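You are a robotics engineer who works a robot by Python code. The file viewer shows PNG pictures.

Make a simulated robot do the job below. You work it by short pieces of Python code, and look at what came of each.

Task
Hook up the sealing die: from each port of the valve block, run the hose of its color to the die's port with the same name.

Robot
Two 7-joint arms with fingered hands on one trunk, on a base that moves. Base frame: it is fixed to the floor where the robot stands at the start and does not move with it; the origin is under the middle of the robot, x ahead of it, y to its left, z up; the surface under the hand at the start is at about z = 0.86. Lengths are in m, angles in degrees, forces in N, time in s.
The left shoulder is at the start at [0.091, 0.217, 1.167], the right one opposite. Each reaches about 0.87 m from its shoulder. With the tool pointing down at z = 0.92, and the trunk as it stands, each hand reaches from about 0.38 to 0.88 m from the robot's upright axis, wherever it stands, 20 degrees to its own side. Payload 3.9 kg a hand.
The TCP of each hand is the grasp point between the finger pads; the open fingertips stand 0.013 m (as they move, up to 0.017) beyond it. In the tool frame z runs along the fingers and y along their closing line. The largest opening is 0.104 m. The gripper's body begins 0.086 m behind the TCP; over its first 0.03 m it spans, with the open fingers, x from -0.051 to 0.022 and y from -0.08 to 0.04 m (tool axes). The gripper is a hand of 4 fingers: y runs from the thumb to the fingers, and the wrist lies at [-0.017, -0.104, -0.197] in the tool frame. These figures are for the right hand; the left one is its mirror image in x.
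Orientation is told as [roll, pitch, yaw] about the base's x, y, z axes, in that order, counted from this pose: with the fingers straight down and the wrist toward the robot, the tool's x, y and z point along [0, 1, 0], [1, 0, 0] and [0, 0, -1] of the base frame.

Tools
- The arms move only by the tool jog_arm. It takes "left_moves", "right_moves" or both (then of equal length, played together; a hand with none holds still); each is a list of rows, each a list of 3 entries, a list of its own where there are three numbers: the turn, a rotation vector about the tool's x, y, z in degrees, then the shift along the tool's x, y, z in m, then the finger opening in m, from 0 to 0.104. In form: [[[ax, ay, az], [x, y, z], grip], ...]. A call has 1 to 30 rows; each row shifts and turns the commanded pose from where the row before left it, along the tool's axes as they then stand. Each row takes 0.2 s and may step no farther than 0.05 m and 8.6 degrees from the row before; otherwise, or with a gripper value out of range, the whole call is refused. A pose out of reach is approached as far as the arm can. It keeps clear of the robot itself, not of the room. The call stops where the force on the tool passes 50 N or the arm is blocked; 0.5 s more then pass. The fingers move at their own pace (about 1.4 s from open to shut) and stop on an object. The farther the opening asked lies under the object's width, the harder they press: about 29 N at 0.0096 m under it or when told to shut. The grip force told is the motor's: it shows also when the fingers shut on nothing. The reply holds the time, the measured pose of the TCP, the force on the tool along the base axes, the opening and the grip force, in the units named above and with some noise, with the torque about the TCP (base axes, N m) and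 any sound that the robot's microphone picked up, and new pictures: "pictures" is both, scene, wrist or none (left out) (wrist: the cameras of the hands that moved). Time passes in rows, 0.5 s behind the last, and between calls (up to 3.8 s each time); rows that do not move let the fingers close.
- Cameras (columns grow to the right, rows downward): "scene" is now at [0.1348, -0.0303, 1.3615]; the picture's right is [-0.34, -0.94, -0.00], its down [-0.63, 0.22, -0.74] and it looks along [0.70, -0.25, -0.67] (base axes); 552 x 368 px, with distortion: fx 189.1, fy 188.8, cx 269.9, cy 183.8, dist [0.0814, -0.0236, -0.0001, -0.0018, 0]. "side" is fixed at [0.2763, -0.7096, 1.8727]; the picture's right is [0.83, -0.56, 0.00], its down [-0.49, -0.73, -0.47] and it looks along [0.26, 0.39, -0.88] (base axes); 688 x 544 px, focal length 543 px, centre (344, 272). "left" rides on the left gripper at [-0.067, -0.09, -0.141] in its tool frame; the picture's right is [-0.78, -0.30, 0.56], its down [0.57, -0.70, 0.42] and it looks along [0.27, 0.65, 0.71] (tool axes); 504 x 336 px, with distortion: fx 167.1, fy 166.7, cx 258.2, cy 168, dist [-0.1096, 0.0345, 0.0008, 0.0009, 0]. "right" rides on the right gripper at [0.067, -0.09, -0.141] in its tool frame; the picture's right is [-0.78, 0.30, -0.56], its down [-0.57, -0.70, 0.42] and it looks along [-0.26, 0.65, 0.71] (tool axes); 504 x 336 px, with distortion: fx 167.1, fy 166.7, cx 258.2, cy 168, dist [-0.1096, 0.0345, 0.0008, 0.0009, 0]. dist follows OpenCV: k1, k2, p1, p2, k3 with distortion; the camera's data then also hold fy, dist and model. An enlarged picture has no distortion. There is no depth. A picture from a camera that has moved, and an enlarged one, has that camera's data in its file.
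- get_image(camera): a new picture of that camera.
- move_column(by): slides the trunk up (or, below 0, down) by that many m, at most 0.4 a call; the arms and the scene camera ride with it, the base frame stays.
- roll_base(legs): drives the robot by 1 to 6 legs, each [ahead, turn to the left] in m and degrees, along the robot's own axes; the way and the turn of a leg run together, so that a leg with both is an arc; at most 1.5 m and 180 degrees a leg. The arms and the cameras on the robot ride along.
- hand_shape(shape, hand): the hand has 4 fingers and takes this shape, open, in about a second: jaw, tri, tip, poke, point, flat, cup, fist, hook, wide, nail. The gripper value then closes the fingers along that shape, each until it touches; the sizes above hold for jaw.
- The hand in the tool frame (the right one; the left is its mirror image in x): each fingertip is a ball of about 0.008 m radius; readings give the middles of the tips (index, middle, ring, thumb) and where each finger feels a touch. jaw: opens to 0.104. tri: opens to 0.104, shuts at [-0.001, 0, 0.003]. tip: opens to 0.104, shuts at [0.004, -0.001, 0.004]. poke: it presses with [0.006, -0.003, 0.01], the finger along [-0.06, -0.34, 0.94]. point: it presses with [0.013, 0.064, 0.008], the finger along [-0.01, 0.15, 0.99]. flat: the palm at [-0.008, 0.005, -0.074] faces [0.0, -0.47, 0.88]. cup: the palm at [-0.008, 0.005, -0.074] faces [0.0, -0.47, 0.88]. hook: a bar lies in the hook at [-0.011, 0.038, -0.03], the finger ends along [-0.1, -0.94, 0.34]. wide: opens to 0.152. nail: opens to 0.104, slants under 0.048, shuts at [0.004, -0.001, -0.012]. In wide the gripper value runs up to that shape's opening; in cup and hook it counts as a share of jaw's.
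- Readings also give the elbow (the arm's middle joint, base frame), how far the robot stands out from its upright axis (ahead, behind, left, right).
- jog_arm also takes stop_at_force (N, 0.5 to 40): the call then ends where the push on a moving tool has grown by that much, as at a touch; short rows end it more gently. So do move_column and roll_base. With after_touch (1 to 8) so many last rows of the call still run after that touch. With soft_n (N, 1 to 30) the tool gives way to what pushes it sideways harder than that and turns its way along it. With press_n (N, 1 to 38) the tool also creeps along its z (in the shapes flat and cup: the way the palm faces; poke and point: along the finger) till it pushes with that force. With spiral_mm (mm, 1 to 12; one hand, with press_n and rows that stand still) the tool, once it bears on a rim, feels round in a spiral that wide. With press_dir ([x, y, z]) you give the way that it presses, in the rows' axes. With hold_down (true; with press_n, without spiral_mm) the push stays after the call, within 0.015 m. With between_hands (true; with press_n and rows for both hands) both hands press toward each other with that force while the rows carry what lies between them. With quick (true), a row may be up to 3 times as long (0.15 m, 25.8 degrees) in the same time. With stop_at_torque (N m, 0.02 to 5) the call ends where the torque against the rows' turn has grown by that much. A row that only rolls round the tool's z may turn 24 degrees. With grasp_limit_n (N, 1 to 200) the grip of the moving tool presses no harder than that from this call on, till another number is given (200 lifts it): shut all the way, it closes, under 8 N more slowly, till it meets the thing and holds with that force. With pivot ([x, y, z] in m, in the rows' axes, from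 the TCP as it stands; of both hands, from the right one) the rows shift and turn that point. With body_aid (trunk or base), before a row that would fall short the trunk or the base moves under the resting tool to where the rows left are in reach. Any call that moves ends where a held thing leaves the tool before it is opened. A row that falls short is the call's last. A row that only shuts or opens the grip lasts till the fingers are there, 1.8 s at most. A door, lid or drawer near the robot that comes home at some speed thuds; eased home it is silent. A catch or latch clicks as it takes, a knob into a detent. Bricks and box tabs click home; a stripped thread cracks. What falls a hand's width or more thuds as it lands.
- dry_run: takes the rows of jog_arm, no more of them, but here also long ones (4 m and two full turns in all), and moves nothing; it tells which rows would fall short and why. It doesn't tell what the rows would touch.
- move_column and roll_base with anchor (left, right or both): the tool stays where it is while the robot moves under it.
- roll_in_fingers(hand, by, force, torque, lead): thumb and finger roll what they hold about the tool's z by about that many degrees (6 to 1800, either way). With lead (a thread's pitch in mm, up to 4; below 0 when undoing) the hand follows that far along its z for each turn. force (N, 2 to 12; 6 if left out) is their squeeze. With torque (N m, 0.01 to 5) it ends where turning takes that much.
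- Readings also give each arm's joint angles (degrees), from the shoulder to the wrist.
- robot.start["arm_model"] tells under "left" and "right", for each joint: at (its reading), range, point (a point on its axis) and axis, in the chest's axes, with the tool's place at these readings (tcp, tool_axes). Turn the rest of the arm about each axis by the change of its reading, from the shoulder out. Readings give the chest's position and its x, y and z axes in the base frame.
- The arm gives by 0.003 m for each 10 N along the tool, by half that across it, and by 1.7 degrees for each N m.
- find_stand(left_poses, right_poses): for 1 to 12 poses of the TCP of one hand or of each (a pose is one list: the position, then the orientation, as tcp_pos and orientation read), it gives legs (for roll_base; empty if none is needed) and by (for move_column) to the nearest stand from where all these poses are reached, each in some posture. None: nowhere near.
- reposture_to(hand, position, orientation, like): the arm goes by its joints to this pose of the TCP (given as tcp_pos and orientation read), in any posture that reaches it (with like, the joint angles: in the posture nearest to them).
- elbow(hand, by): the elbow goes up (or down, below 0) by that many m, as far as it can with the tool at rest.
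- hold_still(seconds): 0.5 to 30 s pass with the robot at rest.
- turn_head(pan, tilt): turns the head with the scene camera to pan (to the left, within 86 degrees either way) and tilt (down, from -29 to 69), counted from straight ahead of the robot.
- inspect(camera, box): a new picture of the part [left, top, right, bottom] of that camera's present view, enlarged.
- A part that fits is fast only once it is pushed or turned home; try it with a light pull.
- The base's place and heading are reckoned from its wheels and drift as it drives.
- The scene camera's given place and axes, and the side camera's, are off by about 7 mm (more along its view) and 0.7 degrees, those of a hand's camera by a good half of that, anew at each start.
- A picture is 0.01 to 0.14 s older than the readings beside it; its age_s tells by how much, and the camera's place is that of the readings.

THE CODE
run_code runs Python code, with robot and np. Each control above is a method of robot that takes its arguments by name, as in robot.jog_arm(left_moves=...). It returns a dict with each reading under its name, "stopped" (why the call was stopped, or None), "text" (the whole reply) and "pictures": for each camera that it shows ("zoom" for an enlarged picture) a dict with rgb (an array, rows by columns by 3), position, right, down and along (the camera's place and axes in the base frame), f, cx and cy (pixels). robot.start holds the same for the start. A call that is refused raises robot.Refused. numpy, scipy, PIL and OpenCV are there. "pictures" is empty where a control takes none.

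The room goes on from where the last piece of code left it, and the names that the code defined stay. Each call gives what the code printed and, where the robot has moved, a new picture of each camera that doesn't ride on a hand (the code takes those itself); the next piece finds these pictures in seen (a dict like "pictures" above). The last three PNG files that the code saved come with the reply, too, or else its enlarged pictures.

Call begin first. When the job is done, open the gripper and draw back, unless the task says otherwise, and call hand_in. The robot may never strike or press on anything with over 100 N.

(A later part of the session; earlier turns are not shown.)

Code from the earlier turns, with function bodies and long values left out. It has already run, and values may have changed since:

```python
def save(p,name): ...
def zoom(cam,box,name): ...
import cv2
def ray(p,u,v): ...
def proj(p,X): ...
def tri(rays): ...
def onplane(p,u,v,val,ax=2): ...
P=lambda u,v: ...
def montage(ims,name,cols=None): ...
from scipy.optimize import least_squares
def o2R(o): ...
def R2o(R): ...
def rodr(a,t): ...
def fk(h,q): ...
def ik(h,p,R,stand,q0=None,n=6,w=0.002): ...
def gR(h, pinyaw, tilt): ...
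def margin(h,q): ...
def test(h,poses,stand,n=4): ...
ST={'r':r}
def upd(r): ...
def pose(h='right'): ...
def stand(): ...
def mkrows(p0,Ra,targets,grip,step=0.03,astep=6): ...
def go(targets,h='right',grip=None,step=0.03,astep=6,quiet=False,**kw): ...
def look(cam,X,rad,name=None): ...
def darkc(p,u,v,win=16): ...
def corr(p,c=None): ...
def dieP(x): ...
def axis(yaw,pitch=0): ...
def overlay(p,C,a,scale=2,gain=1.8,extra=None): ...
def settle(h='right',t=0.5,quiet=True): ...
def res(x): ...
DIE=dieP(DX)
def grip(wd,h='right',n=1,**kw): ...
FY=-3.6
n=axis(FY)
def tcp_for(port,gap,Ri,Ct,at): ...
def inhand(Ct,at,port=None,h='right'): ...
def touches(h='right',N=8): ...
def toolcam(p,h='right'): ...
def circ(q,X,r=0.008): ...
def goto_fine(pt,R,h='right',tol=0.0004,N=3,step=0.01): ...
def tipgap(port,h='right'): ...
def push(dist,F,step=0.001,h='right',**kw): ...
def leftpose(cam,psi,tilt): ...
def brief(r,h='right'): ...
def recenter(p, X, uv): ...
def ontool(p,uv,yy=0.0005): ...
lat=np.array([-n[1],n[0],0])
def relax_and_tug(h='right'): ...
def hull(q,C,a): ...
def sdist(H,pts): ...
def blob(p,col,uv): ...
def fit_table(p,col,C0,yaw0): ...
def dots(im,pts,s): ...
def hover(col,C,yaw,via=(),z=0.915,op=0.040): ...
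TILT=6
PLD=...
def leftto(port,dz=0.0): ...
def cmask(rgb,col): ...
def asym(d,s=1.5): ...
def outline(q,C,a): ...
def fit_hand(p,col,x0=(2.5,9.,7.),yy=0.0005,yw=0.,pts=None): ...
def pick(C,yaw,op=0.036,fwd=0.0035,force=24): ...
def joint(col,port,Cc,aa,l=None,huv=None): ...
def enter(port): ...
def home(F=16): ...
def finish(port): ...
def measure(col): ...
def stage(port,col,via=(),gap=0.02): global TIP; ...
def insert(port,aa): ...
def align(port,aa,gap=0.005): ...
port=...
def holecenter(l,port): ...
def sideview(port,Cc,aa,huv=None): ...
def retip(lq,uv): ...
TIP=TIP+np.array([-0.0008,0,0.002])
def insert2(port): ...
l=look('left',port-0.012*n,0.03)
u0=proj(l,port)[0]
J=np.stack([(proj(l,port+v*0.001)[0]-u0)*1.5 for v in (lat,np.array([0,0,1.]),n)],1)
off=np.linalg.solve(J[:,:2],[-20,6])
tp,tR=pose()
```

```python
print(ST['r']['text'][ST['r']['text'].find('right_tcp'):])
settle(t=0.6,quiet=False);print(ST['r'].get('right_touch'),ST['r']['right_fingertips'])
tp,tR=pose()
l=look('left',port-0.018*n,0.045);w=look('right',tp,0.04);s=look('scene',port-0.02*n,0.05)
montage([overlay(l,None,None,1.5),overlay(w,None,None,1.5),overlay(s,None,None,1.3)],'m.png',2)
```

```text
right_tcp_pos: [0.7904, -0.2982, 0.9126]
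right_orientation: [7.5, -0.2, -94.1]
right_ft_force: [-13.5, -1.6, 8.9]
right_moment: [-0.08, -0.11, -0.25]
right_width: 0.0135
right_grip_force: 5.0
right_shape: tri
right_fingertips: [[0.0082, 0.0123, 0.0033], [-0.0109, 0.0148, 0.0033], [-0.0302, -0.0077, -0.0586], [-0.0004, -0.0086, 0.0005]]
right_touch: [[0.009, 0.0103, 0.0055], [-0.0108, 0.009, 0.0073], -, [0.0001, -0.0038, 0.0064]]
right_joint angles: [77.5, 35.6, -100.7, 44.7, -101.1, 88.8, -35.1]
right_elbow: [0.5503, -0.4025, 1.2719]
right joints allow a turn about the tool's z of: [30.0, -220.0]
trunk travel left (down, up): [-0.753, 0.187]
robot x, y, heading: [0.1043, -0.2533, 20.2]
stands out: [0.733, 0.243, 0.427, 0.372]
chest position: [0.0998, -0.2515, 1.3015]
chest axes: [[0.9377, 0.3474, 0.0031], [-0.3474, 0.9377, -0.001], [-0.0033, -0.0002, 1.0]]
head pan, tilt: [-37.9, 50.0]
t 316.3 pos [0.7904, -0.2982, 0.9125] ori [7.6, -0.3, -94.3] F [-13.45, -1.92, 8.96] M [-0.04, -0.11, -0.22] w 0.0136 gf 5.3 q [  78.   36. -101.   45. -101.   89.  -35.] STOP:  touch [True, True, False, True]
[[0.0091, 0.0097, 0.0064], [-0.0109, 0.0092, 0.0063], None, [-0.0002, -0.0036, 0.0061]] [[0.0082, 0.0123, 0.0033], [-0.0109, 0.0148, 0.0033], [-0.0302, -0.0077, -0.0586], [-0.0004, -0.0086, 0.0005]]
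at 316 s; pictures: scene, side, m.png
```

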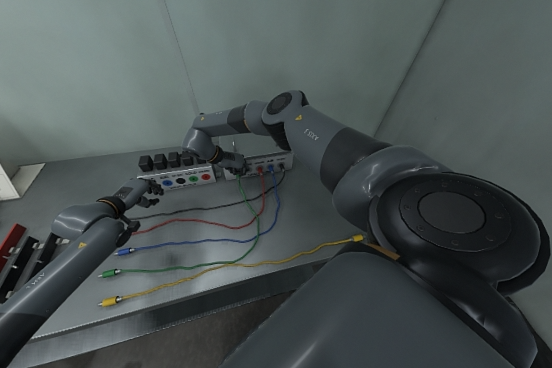

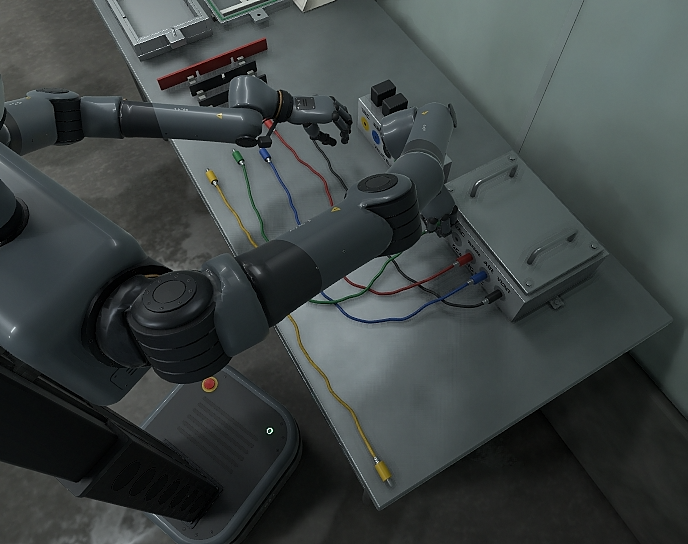

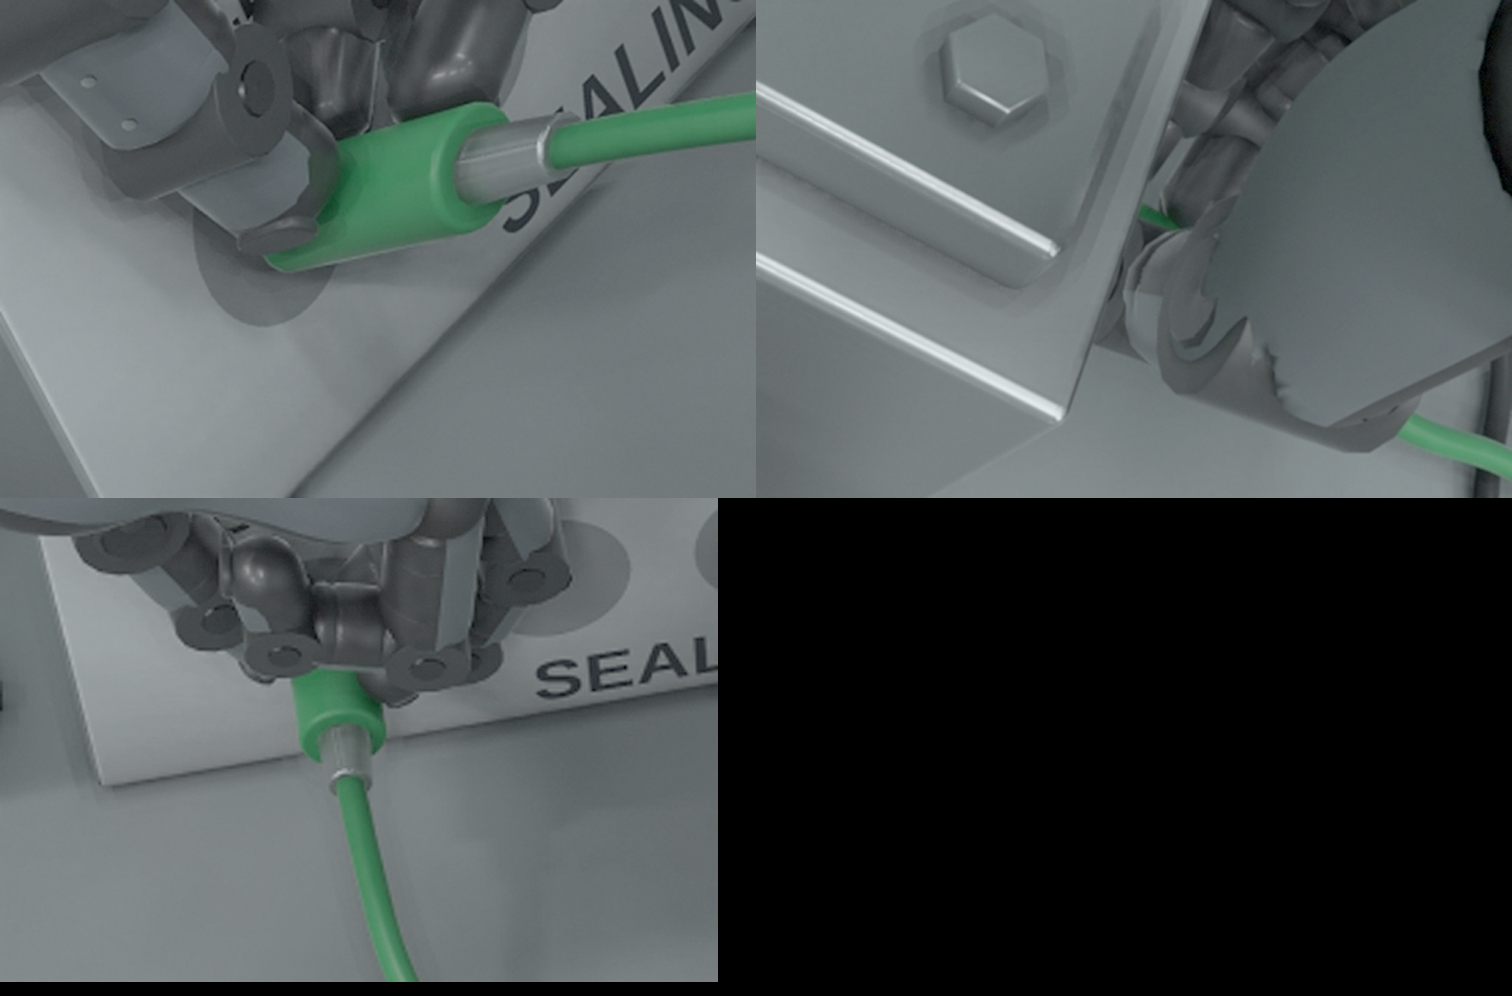

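```python
tp,tR=pose();go([(tp-n*0.005,tR)],step=0.0025,grip=0.026);settle(t=1,quiet=False)
tp,tR=pose();go([(tp-n*0.012,tR)],step=0.003);settle(t=1,quiet=False)
tp,tR=pose()
l=look('left',port-0.018*n,0.035);w=look('right',port-0.018*n,0.035)
montage([overlay(l,None,None,1.5),overlay(w,port-n*0.0155,n,1.5)],'m.png',2)
```

```text
t 317.4 pos [0.7895, -0.2954, 0.9106] ori [7.7, -0.1, -93.9] F [-5.3, 2.3, 0.9] M [-0.06, -0.06, -0.11] w 0.0243 gf 0.0 q [  78.   36. -101.   46. -101.   89.  -34.] STOP:  touch [True, False, False, False]
t 318.4 pos [0.7886, -0.2962, 0.9103] ori [7.6, 0.0, -93.9] F [-4.55, 1.97, 0.77] M [-0.06, -0.02, -0.09] w 0.0277 gf 0.0 q [  77.   36. -101.   46. -101.   88.  -34.] STOP:  touch [True, False, False, False]
t 319.6 pos [0.7797, -0.2954, 0.9089] ori [7.6, -0.2, -93.8] F [-0.3, -0.7, 0.2] M [0.03, 0.01, -0.03] w 0.0271 gf 0.0 q [  78.   38. -101.   50. -101.   89.  -32.] STOP:  touch []
t 320.6 pos [0.7798, -0.2953, 0.9088] ori [7.5, -0.2, -93.8] F [0.22, -0.07, -0.01] M [0.01, 0.01, -0.01] w 0.0271 gf 0.0 q [  78.   38. -101.   50. -101.   89.  -32.] STOP:  touch []
at 321 s; pictures: scene, side, m.png
```

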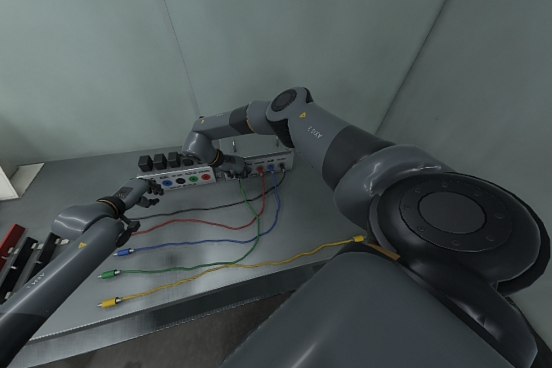

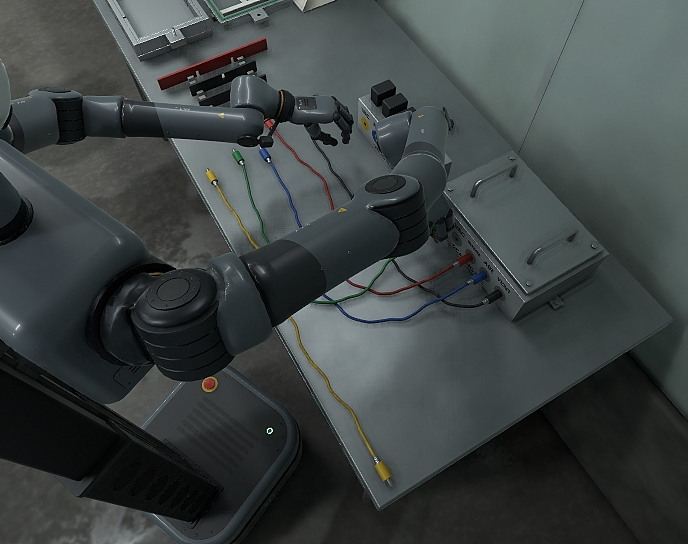

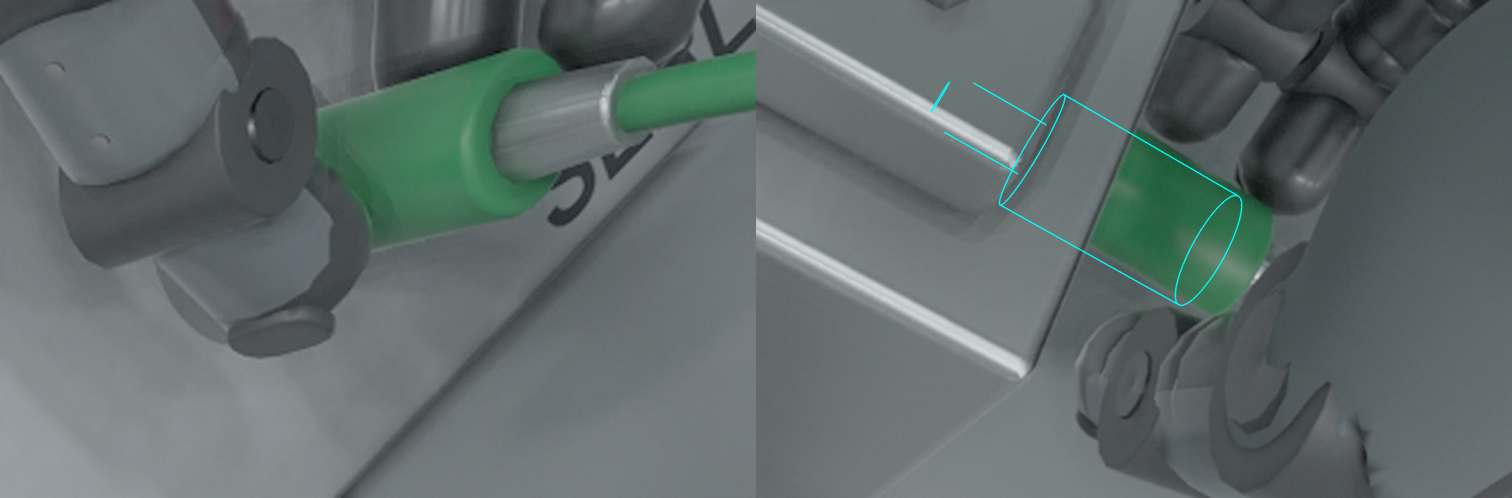

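```python
port=port+lat*(-0.001)
Cw=port-n*0.0205;Ri=gR('right',FY,7);Cc=np.array([0.0035,0.0005,0.004]);aa=np.array([np.cos(0.122),0,np.sin(0.122)]);TIP=Cc+0.03*aa
go([(Cw-Ri@Cc,Ri)],step=0.002,stop_at_force=4);settle(t=1.2,quiet=False);print(tipgap(port))
grip(0.0,grasp_limit_n=26,n=2);print(ST['r']['right_fingertips'],ST['r'].get('right_touch'))
settle(t=0.6,quiet=False);print(tipgap(port))
tp,tR=pose()
l=look('left',port-0.018*n,0.035);w=look('right',port-0.018*n,0.035)
montage([overlay(l,None,None,1.5),overlay(w,tp+tR@Cc,tR@aa,1.5)],'m.png',2)
```

```text
t 321.7 pos [0.7793, -0.2976, 0.9046] ori [7.0, 0.1, -93.1] F [1.0, 0.0, -0.1] M [0.0, 0.02, 0.02] w 0.0271 gf 0.0 q [  77.   37. -101.   50. -101.   88.  -33.] STOP:  touch []
t 322.9 pos [0.7793, -0.2976, 0.9047] ori [7.0, 0.1, -93.1] F [0.19, 0.04, -0.18] M [0.01, 0.03, -0.02] w 0.0271 gf 0.0 q [  77.   37. -101.   50. -101.   88.  -33.] STOP:  touch []
[ 0.0096 -0.0004  0.0022]
t 324.4 pos [0.7791, -0.2977, 0.9046] ori [7.0, 0.1, -93.1] F [-0.21, -0.45, 0.29] M [-0.06, 0.0, -0.04] w 0.0123 gf 25.3 q [  77.   37. -101.   49. -101.   88.  -33.] STOP:  touch [True, True, False, True]
[[0.008, 0.0166, 0.0042], [-0.0113, 0.0152, 0.0034], [-0.0303, -0.0064, -0.0581], [-0.0003, -0.0125, 0.0028]] [[0.0078, 0.0107, 0.0043], [-0.0095, 0.0106, 0.003], None, [0.0002, -0.0071, 0.0032]]
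t 325.0 pos [0.7791, -0.2978, 0.9045] ori [7.0, 0.0, -93.1] F [-0.69, -0.12, 0.54] M [-0.03, 0.01, -0.04] w 0.011 gf 26.6 q [  77.   37. -101.   49. -101.   88.  -33.] STOP:  touch [True, True, False, True]
[ 0.0094 -0.0006  0.002 ]
at 325 s; pictures: scene, side, m.png
```

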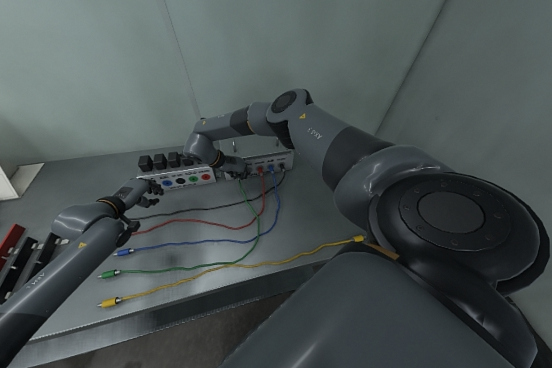

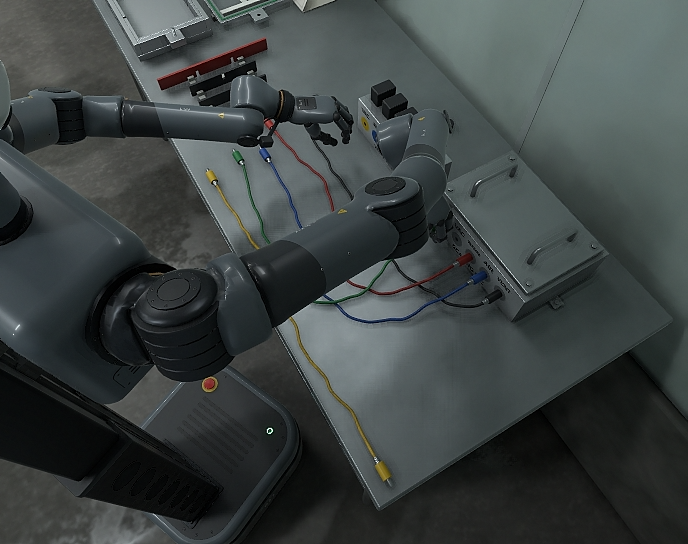

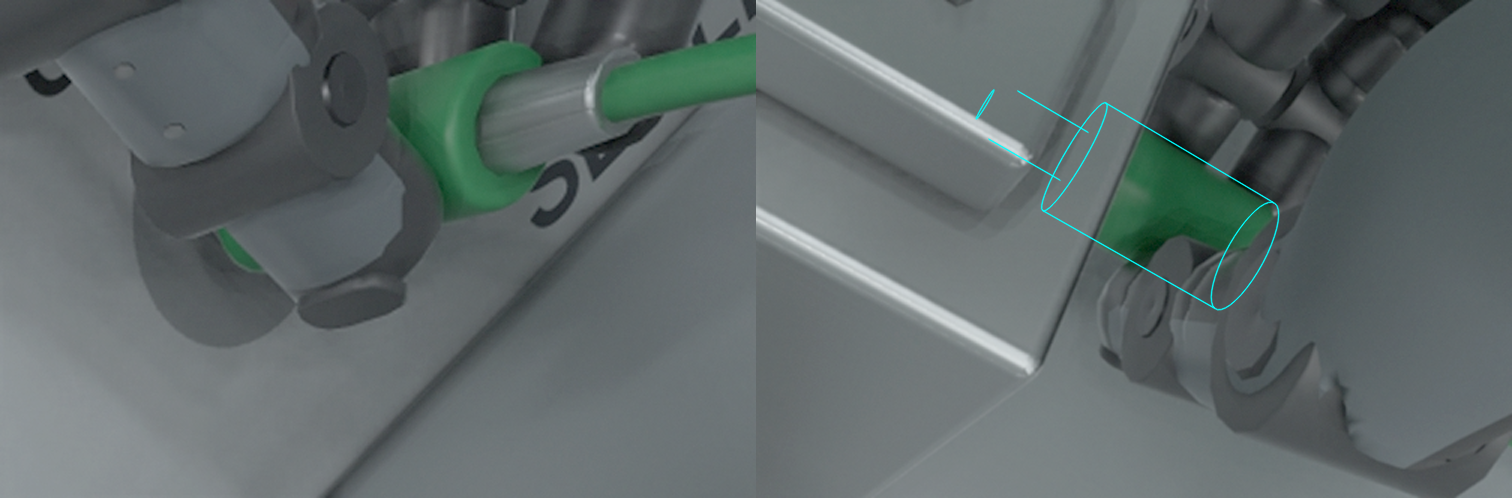

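```python
if home(): montage(finish(port),'m.png')
```

```text
t 328.0 pos [0.7848, -0.2978, 0.9031] ori [6.6, 0.0, -93.4] F [-16.1, -0.4, 2.1] M [0.0, 0.03, -0.08] w 0.011 gf 26.2 q [  77.   36. -101.   46. -101.   88.  -35.] STOP:  touch [True, True, False, True]
   heard snap
depth,lat,z [ 0.0151 -0.0004  0.0004]
heard snap
relaxed -1.3968401247571356 [ 0.0141 -0.0007  0.0016]
t 336.5 pos [0.7829, -0.2974, 0.9037] ori [7.0, 0.0, -93.2] F [0.4, -0.8, 1.4] M [0.03, -0.01, -0.03] w 0.0111 gf 25.4 q [  77.   37. -101.   48. -101.   88.  -34.] STOP: stopped in row 7 (right hand): the force on the tool changed by as muc touch [True, True, False, True]
depth,lat,z [ 0.0132 -0.      0.0012]
pull 0.5604818575124554 None
t 338.5 pos [0.7827, -0.2975, 0.9036] ori [7.0, 0.0, -93.2] F [1.0, -0.5, 1.6] M [0.01, -0.02, -0.05] w 0.0113 gf 26.0 q [  77.   37. -101.   48. -101.   88.  -34.] STOP: stopped in row 5 (right hand): the force on the tool changed by as muc touch [True, True, False, True]
depth,lat,z [ 0.013  -0.0002  0.0011]
pull 0.4012930544784103 [ 0.0131 -0.0002  0.0011] None
t 341.3 pos [0.7824, -0.2984, 0.9044] ori [7.0, 0.0, -93.1] F [-0.37, -0.59, 0.41] M [0.0, 0.01, 0.02] w 0.0271 gf 0.0 q [  77.   37. -101.   48. -101.   88.  -34.] STOP:  touch []
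t 343.4 pos [0.7693, -0.2966, 0.9338] ori [7.0, 0.0, -93.1] F [-0.7, 0.4, -0.4] M [-0.01, 0.0, 0.02] w 0.027 gf 0.0 q [  80.   42. -101.   57. -101.   91.  -31.] STOP:  touch []
at 347 s; pictures: scene, side, m.png
```

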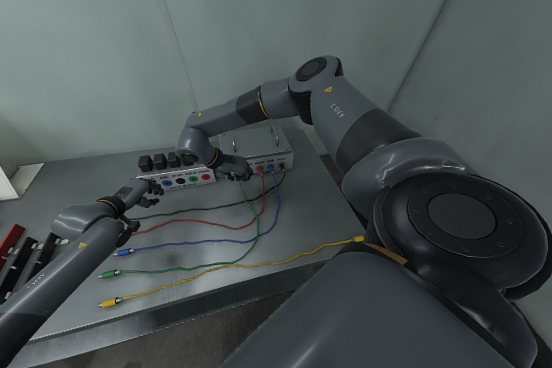

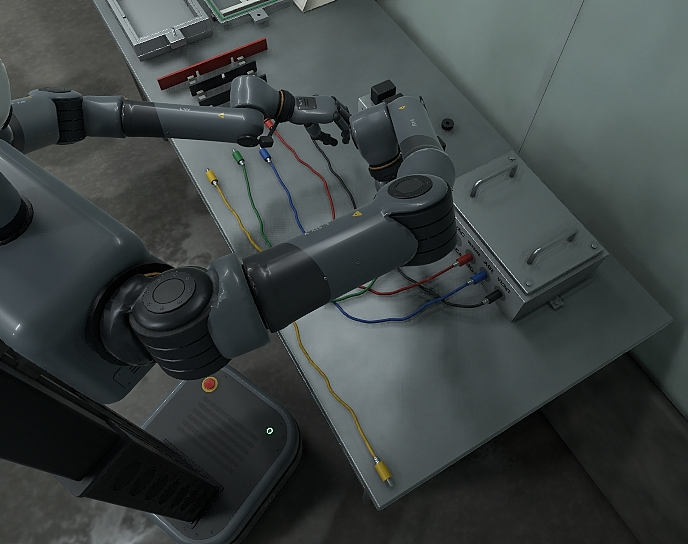

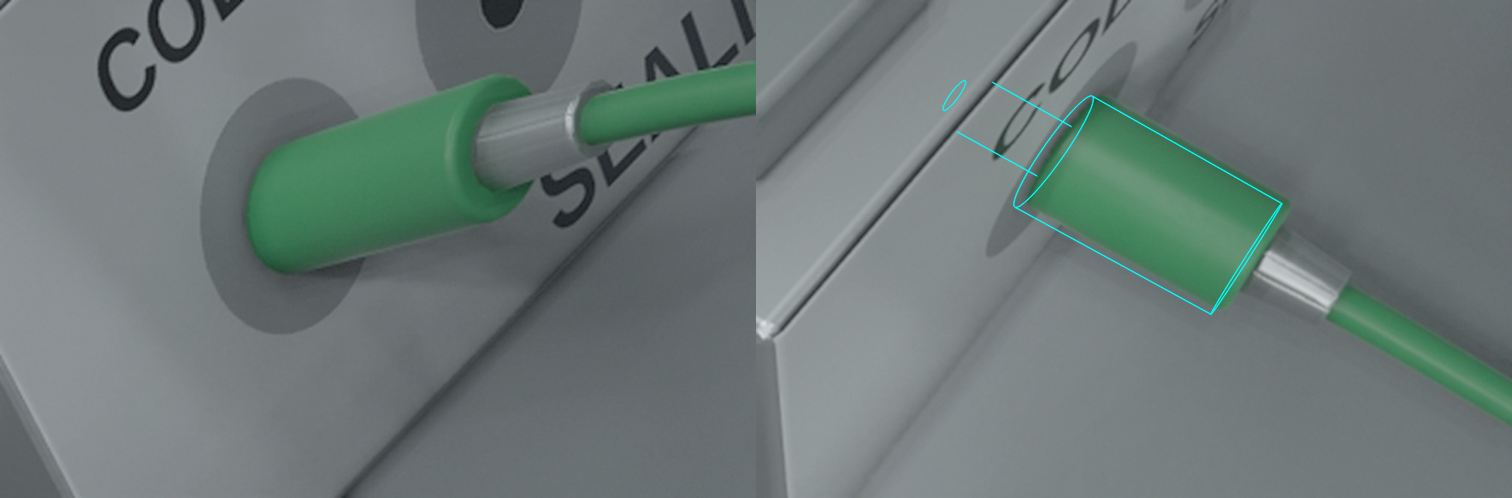

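```python
def remeasure(port,z=None,rad=0.03):
    w=look('right',port,rad);q=corr(w);uv=proj(q,port)[0]
    g=cv2.GaussianBlur(w['rgb'].astype(np.float32).mean(2),(0,0),1.5);u,v=int(uv[0]),int(uv[1]);W=16
    sub=g[v-W:v+W+1,u-W:u+W+1];iy,ix=np.unravel_index(np.argmin(sub),sub.shape)
    c_=darkc(w,u-W+ix,v-W+iy,26);X=onplane(q,*c_,port[2]);print('port',port,'->',X)
    im=overlay(w,None,None,1.5,extra=[port]);cv2.circle(im,(int(c_[0]*1.5),int(c_[1]*1.5)),3,(255,255,0),-1)
    return X,im
tp,tR=pose();go([(tp+[-0.02,-0.049,0],tR)],step=0.01);settle(t=1.5)
PV,im0=remeasure(DIE[1])
leftto(DIE[1])
C,yaw,im=hover('yellow',PLD['yellow']+[0.005,0,0],-92,via=[([0.58,-0.53,0.975],gR('right',-50,TILT))])
montage([im0,im],'m.png')
```

```text
t 348.1 pos [0.7007, -0.3425, 0.9603] ori [7.1, 0.0, -93.2] F [-0.1, 0.4, -0.1] M [0.0, 0.01, -0.05] w 0.027 gf 0.0 q [  83.   58. -102.   85. -101.   93.  -20.] STOP:  touch []
port [ 0.8015 -0.3466  0.899 ] -> [ 0.8007 -0.3469  0.899 ]
t 350.6 pos [0.7235, -0.0618, 0.9399] ori [0.1, -25.0, -24.9] F [-0.2, 0.1, 0.3] M [-0.02, 0.0, 0.01] w 0.0103 gf 0.0 q [ 37.  30. -56.  87.  29. -24.  20.] STOP:  touch []
t 355.5 pos [0.4225, -0.6285, 0.9135] ori [6.0, 0.2, 177.8] F [0.5, 0.6, -0.3] M [-0.02, -0.02, 0.05] w 0.0398 gf 0.0 q [  55.  112. -112.  109.  -73.   70.   18.] STOP:  touch []
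table fit [ 412.5188 -632.822   -93.0879] rms 0.5792873430455218
at 357 s; pictures: scene, side, m.png
```

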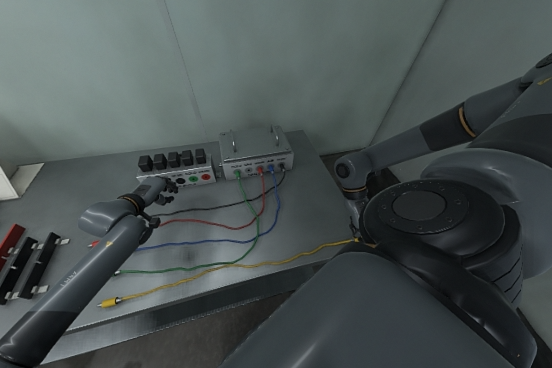

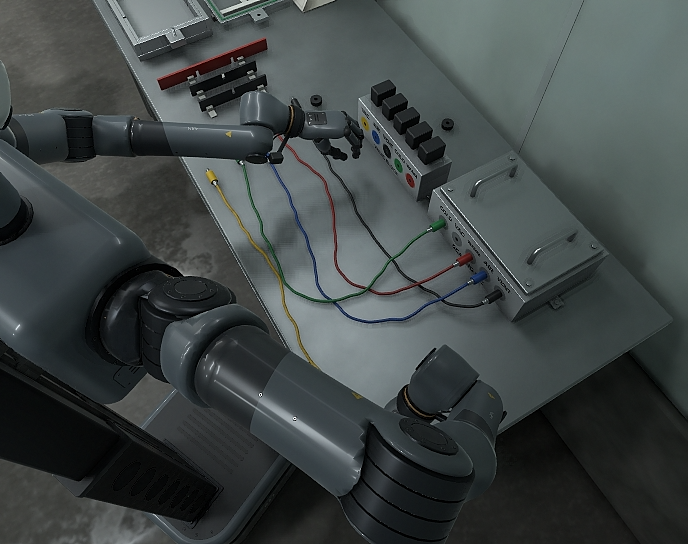

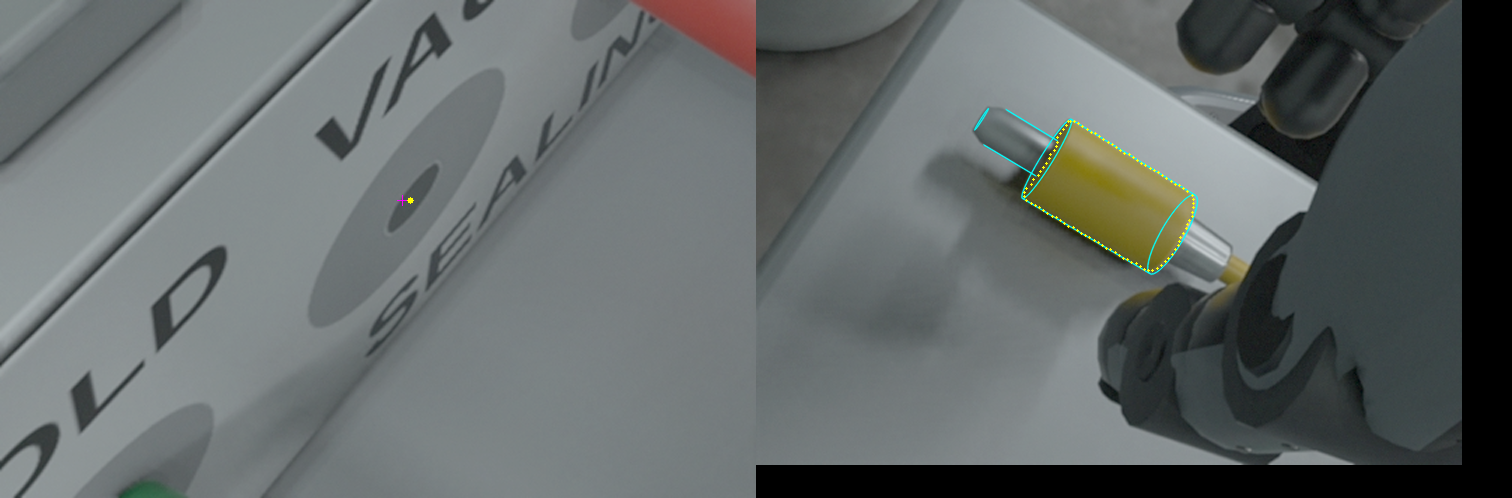

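```python
def pick(C,yaw,op=0.034,fwd=0.004,force=26,zmin=0.872):
    Rg=gR('right',yaw,TILT);pg=C-fwd*axis(yaw)
    go([([pg[0],pg[1],0.895],Rg)],grip=op,step=0.01,quiet=True);settle(t=1)
    go([([pg[0],pg[1],0.880],Rg)],step=0.004,stop_at_force=4,quiet=True);settle(t=1)
    r=go([([pg[0],pg[1],zmin],Rg)],step=0.001,stop_at_force=2.0);settle(t=0.6)
    tp,tR=pose();print('xy err',(pg-tp)[:2])
    if tp[2]>0.878: print('TOO HIGH');return False
    r=grip(0.0,grasp_limit_n=force,n=3)
    tp,tR=pose();r=go([(tp+[0,0,0.04],tR)],step=0.008)
    return r['right_width']>0.006
ok=pick(C,yaw,op=0.032,zmin=0.873)
if ok:
    port=PV+[0.0002,-0.0005,0]
    Cc,aa,ims=stage(port,'yellow',via=[([0.50,-0.61,0.99],gR('right',-75,7)),([0.66,-0.52,1.01],gR('right',-50,7)),([0.715,-0.38,1.0],gR('right',-20,7))]);montage(ims,'m.png',2)
```

```text
t 363.4 pos [0.4119, -0.6273, 0.8747] ori [6.0, -0.1, 176.9] F [0.5, 0.3, -0.2] M [0.0, 0.01, -0.01] w 0.0312 gf 0.1 q [  52.  106. -114.  106.  -72.   63.   19.] STOP: stopped in row 8 (right hand): the force on the tool changed by as muc touch [False, True, False, False]
xy err [ 0.0008 -0.0015]
t 366.1 pos [0.412, -0.6271, 0.8751] ori [6.0, 0.0, 176.9] F [-0.18, -0.16, 1.65] M [-0.01, 0.0, 0.02] w 0.0091 gf 18.3 q [  52.  106. -114.  106.  -72.   63.   19.] STOP:  touch [True, True, False, True]
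t 367.7 pos [0.4114, -0.628, 0.9146] ori [6.0, 0.0, 176.9] F [0.5, -0.8, -0.8] M [0.0, -0.02, -0.01] w 0.0091 gf 18.0 q [  53.  114. -111.  111.  -73.   69.   19.] STOP:  touch [True, True, False, True]
t 377.9 pos [0.7297, -0.3424, 0.9333] ori [7.7, 0.2, -93.9] F [0.2, 0.1, 0.7] M [0.02, -0.02, -0.01] w 0.009 gf 18.5 q [  76.   54.  -96.   75. -106.   93.  -23.] STOP:  touch [True, True, False, True]
t 380.7 pos [0.7461, -0.3455, 0.9064] ori [8.1, 0.0, -93.5] F [0.2, 0.4, 0.2] M [0.01, 0.01, -0.02] w 0.0091 gf 18.3 q [  74.   50.  -97.   68. -108.   90.  -26.] STOP:  touch [True, True, False, True]
tips [[0.008, 0.0125, 0.004], [-0.0109, 0.0123, 0.0027], [0.0007, -0.0157, 0.003]]
yy -0.001644999999999999
hand fit [ 4.5049  9.5181 12.8636] inliers 0.53
TIP [ 0.0338 -0.0016  0.0162] [-0.0187  0.0002 -0.0039]
at 382 s; pictures: scene, side, m.png
```

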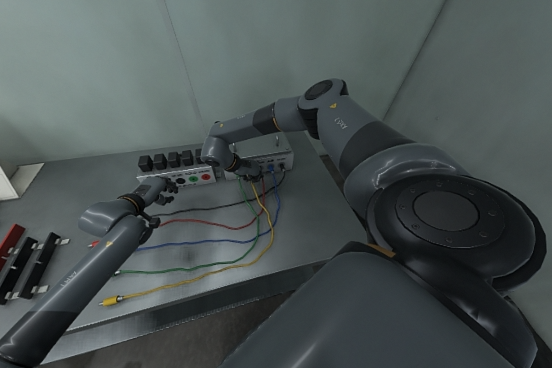

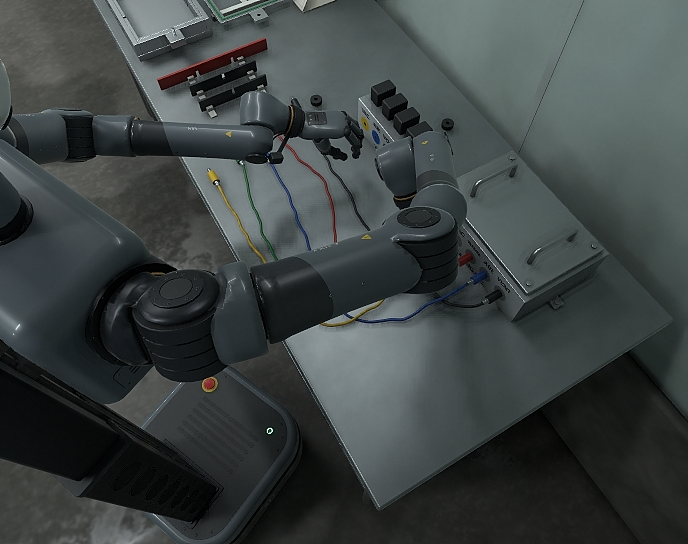

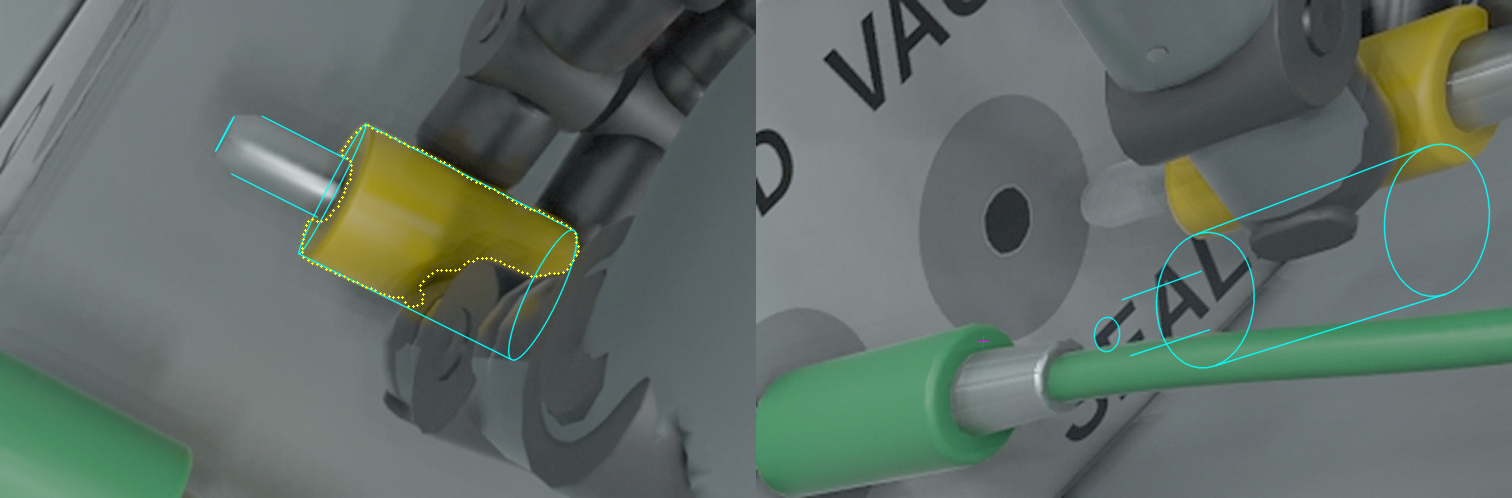

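```python
def edgepts(p,col,uv):
    m=cv2.morphologyEx(cmask(p['rgb'],col),cv2.MORPH_OPEN,np.ones((3,3),np.uint8))
    cs=cv2.findContours(m,cv2.RETR_EXTERNAL,cv2.CHAIN_APPROX_NONE)[0]
    pts=np.vstack([c[:,0] for c in cs if len(c)>25]).astype(float);H,W=m.shape
    return pts[(pts[:,0]>1)&(pts[:,0]<W-2)&(pts[:,1]>1)&(pts[:,1]<H-2)]
def stereo(col,port,Cc,aa,huv=None,extra=None):
    settle(t=0.5);tp,tR=pose()
    w=look('right',tp+tR@np.array([0.012,0,0.01]),0.03);l=look('left',port-0.022*n,0.042)
    if huv is None: huv=holecenter(l,port)
    else: huv=darkc(l,*(proj(corr(l),port)[0]+huv),30)
    print('hole offset',huv-proj(corr(l),port)[0])
    lq=recenter(l,port,huv);wq=corr(toolcam(w))
    lt=dict(lq);lt['position']=tR.T@(lq['position']-tp)
    for k in ('right','down','along'): lt[k]=tR.T@lq[k]
    pw,_=blob(w,col,proj(wq,Cc)[0]);pl_=edgepts(l,col,None)
    def CA(x):
        a=np.array([1,np.tan(np.radians(x[4])),np.tan(np.radians(x[3]))]);return x[:3]/1000,a/np.linalg.norm(a)
    pl_=pl_[sdist(hull(lt,Cc,aa),pl_)<22]
    def f(x,s):
        C_,a_=CA(x);d1=sdist(hull(wq,C_,a_),pw)+0.3;d2=sdist(hull(lt,C_,a_),pl_)+0.3
        g=lambda d:np.where(d>0,d/np.sqrt(1+(d/(2*s))**2),d/np.sqrt(1+(d/s)**2))
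        return np.r_[g(d1),g(d2)*1.3,(x[3]-7)/4,x[4]/3]
    best=None
    for d in ([0,0,0],[0,1,1.6],[0,-1,-1.6],[-1,0,0]):
        x=np.r_[Cc*1000+d,7,0]
        for s in (3,1.5): o=least_squares(f,x,args=(s,),jac='3-point',diff_step=None);x=o.x
        if best is None or o.cost<best.cost: best=o
    Cc,aa=CA(best.x);print('stereo',best.x)
    return Cc,aa,[dots(overlay(toolcam(w),Cc,aa,1.5),pw,1.5),dots(overlay(lt,Cc,aa,1.5,extra=[tR.T@(port-tp)]),pl_,1.5)]
Cc,aa,ims=stereo('yellow',port,Cc,aa,huv=np.array([0,-42.]));montage(ims,'m.png')
TIP=Cc+0.03*aa;print(TIP,tipgap(port))
```

```text
hole offset [ -7.942  -42.9188]
stereo [ 6.6926 -2.2092  8.3028  4.7443 -8.5749]
[ 0.0363 -0.0067  0.0108] [-0.017   0.0052  0.0018]
at 383 s; pictures: scene, side, m.png
```

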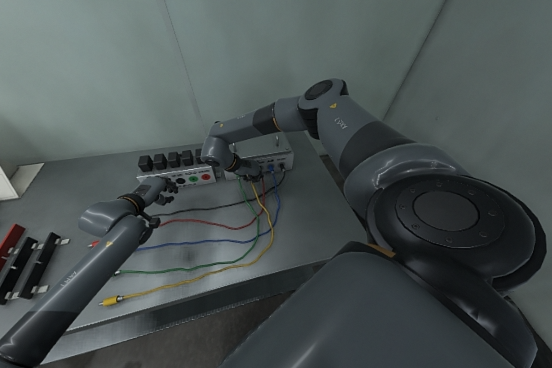

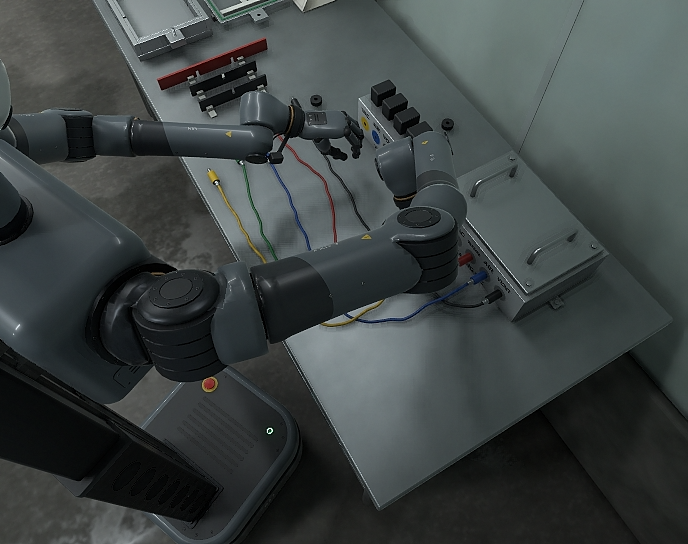

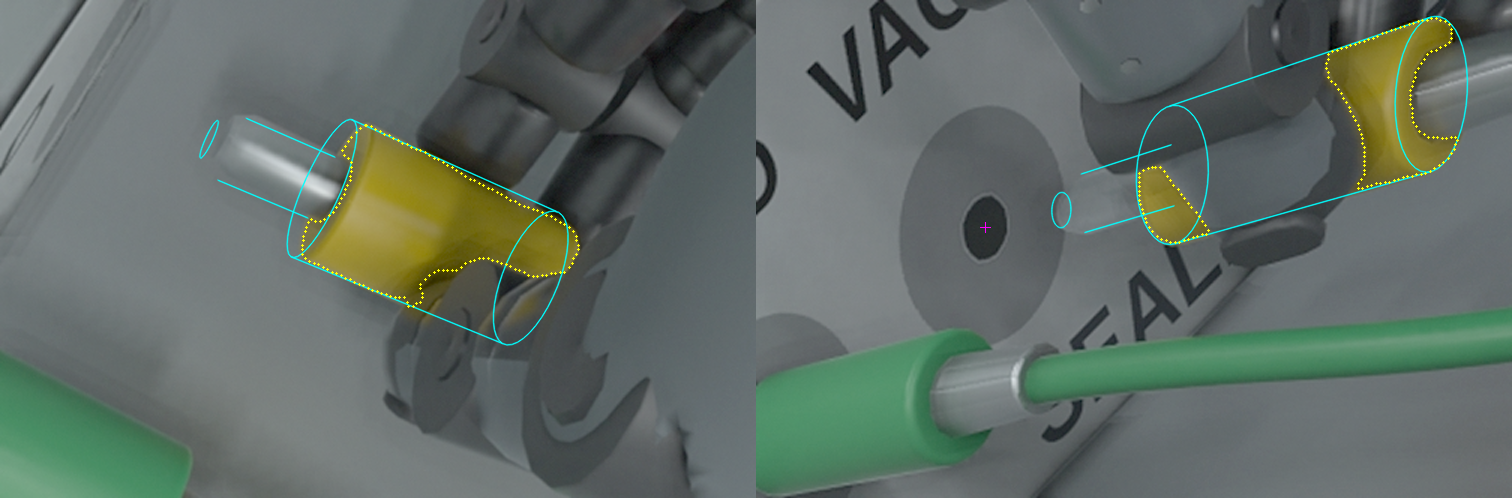

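```python
def align(port,aa,gap=0.005):
    pit=np.degrees(np.arctan2(aa[2],aa[0]));yw=np.degrees(np.arctan2(aa[1],aa[0]))
    Ri=gR('right',FY+0.8*yw,float(np.clip(pit+1,7,12)));print('axis in world',Ri@aa,n)
    go([(port-(gap+0.005)*n-Ri@TIP,Ri)],step=0.005,quiet=True);settle(t=1.5)
    for i in range(3):
        g=tipgap(port);tp,tR=pose();print(' g',g)
        if i>0 and np.hypot(g[1],g[2])<0.0009: break
        go([(tp-0.5*g[1]*lat-[0,0,0.7*g[2]]+n*max(0.001,(-gap-g[0])*0.7),tR)],step=0.002,quiet=True);settle(t=1.0)
    print('aligned',tipgap(port))
aa=np.array([1,-np.tan(np.radians(5.5)),np.tan(np.radians(6))]);aa/=np.linalg.norm(aa)
TIP=np.array([0.0348,-0.0052,0.0116])
align(port,aa)
ims=enter(port);montage(ims,'m.png')
```

```text
axis in world [ 0.9989 -0.0441  0.0174] [ 0.998  -0.0628  0.    ]
 g [-0.0099  0.001   0.0002]
 g [-0.0056 -0.0003  0.0007]
aligned [-0.0056 -0.0003  0.0007]
t 390.0 pos [0.7705, -0.3475, 0.9069] ori [6.9, 0.0, -98.2] F [-3.5, -0.7, -0.9] M [-0.03, -0.01, -0.02] w 0.0076 gf 26.2 q [  74.   46.  -95.   57. -105.   91.  -30.] STOP:  touch [True, True, False, True]
depth,lat,z [0.0059 0.0003 0.0006]
t 390.6 pos [0.7707, -0.3475, 0.907] ori [7.0, 0.0, -98.2] F [-3.48, -1.15, -0.62] M [-0.01, 0.04, -0.04] w 0.0076 gf 26.3 q [  74.   46.  -95.   57. -105.   91.  -30.] STOP:  touch [True, True, False, True]
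at 391 s; pictures: scene, side, m.png
```

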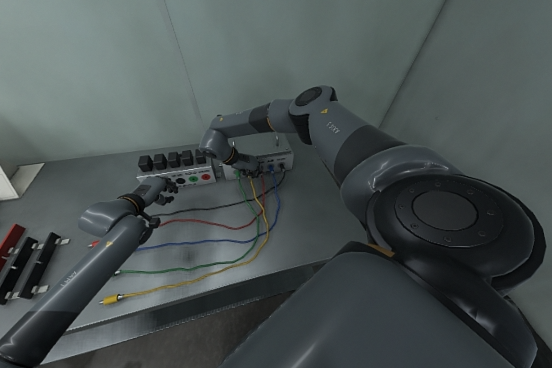

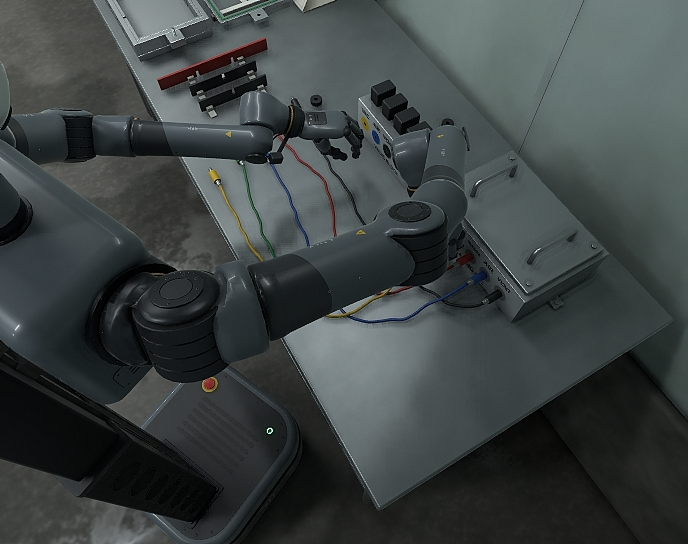

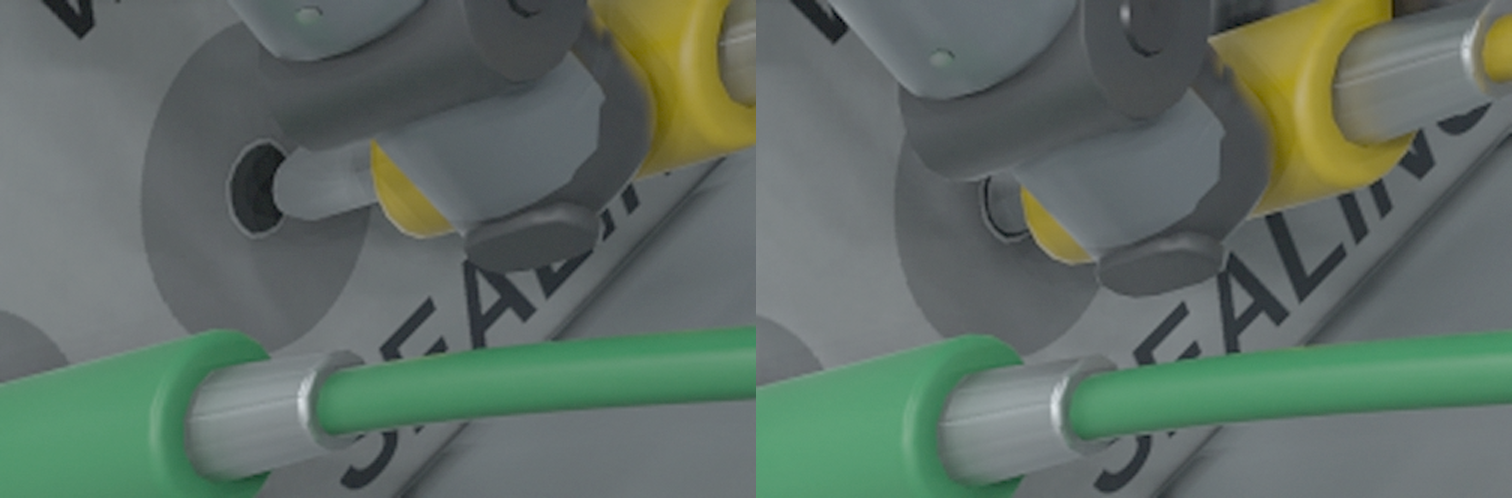

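```python
def home(F=16):
    r=push(0.018,F);s=r.get('heard');print('heard',s)
    return s is not None and 'snap' in str(s)
if home(): montage(finish(port),'m.png')
else:
    l=look('left',port-0.018*n,0.035);montage([overlay(l,None,None,1.5)],'m.png')
```

```text
t 394.6 pos [0.7802, -0.3482, 0.9082] ori [6.5, -0.1, -98.3] F [-19.1, -2.1, 1.1] M [-0.02, 0.13, -0.2] w 0.0075 gf 25.5 q [  73.   44.  -95.   52. -105.   90.  -33.] STOP:  touch [True, True, False, True]
   heard snap
depth,lat,z [0.0156 0.0001 0.0017]
heard snap
relaxed -0.454696958709953 [ 0.0145 -0.      0.0011]
t 403.4 pos [0.7788, -0.3485, 0.9071] ori [7.2, 0.1, -98.2] F [-0.5, -0.2, 1.6] M [-0.01, 0.01, -0.08] w 0.0072 gf 26.2 q [  74.   45.  -95.   54. -105.   90.  -31.] STOP: stopped in row 5 (right hand): the force on the tool changed by as muc touch [True, True, False, True]
depth,lat,z [ 0.0143 -0.0002  0.001 ]
pull 1.384151879747613 None
t 405.3 pos [0.7787, -0.3484, 0.9069] ori [7.2, 0.2, -98.2] F [2.2, -1.5, 1.4] M [-0.01, -0.01, -0.08] w 0.0072 gf 25.8 q [  74.   45.  -95.   55. -105.   90.  -31.] STOP: stopped in row 4 (right hand): the force on the tool changed by as muc touch [True, True, False, True]
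depth,lat,z [ 0.0142 -0.0001  0.0008]
pull 2.2282779100658137 [0.0142 0.     0.0008] None
t 407.8 pos [0.7792, -0.3475, 0.9068] ori [7.1, 0.2, -98.1] F [-0.18, -0.66, 0.49] M [0.0, 0.0, 0.0] w 0.0282 gf 0.0 q [  74.   45.  -95.   54. -105.   90.  -31.] STOP:  touch []
t 410.0 pos [0.768, -0.346, 0.9385] ori [7.1, 0.2, -98.1] F [-0.2, 0.5, -0.3] M [0.06, 0.0, 0.02] w 0.0283 gf 0.0 q [  76.   50.  -95.   62. -104.   93.  -29.] STOP:  touch []
at 413 s; pictures: scene, side, m.png
```

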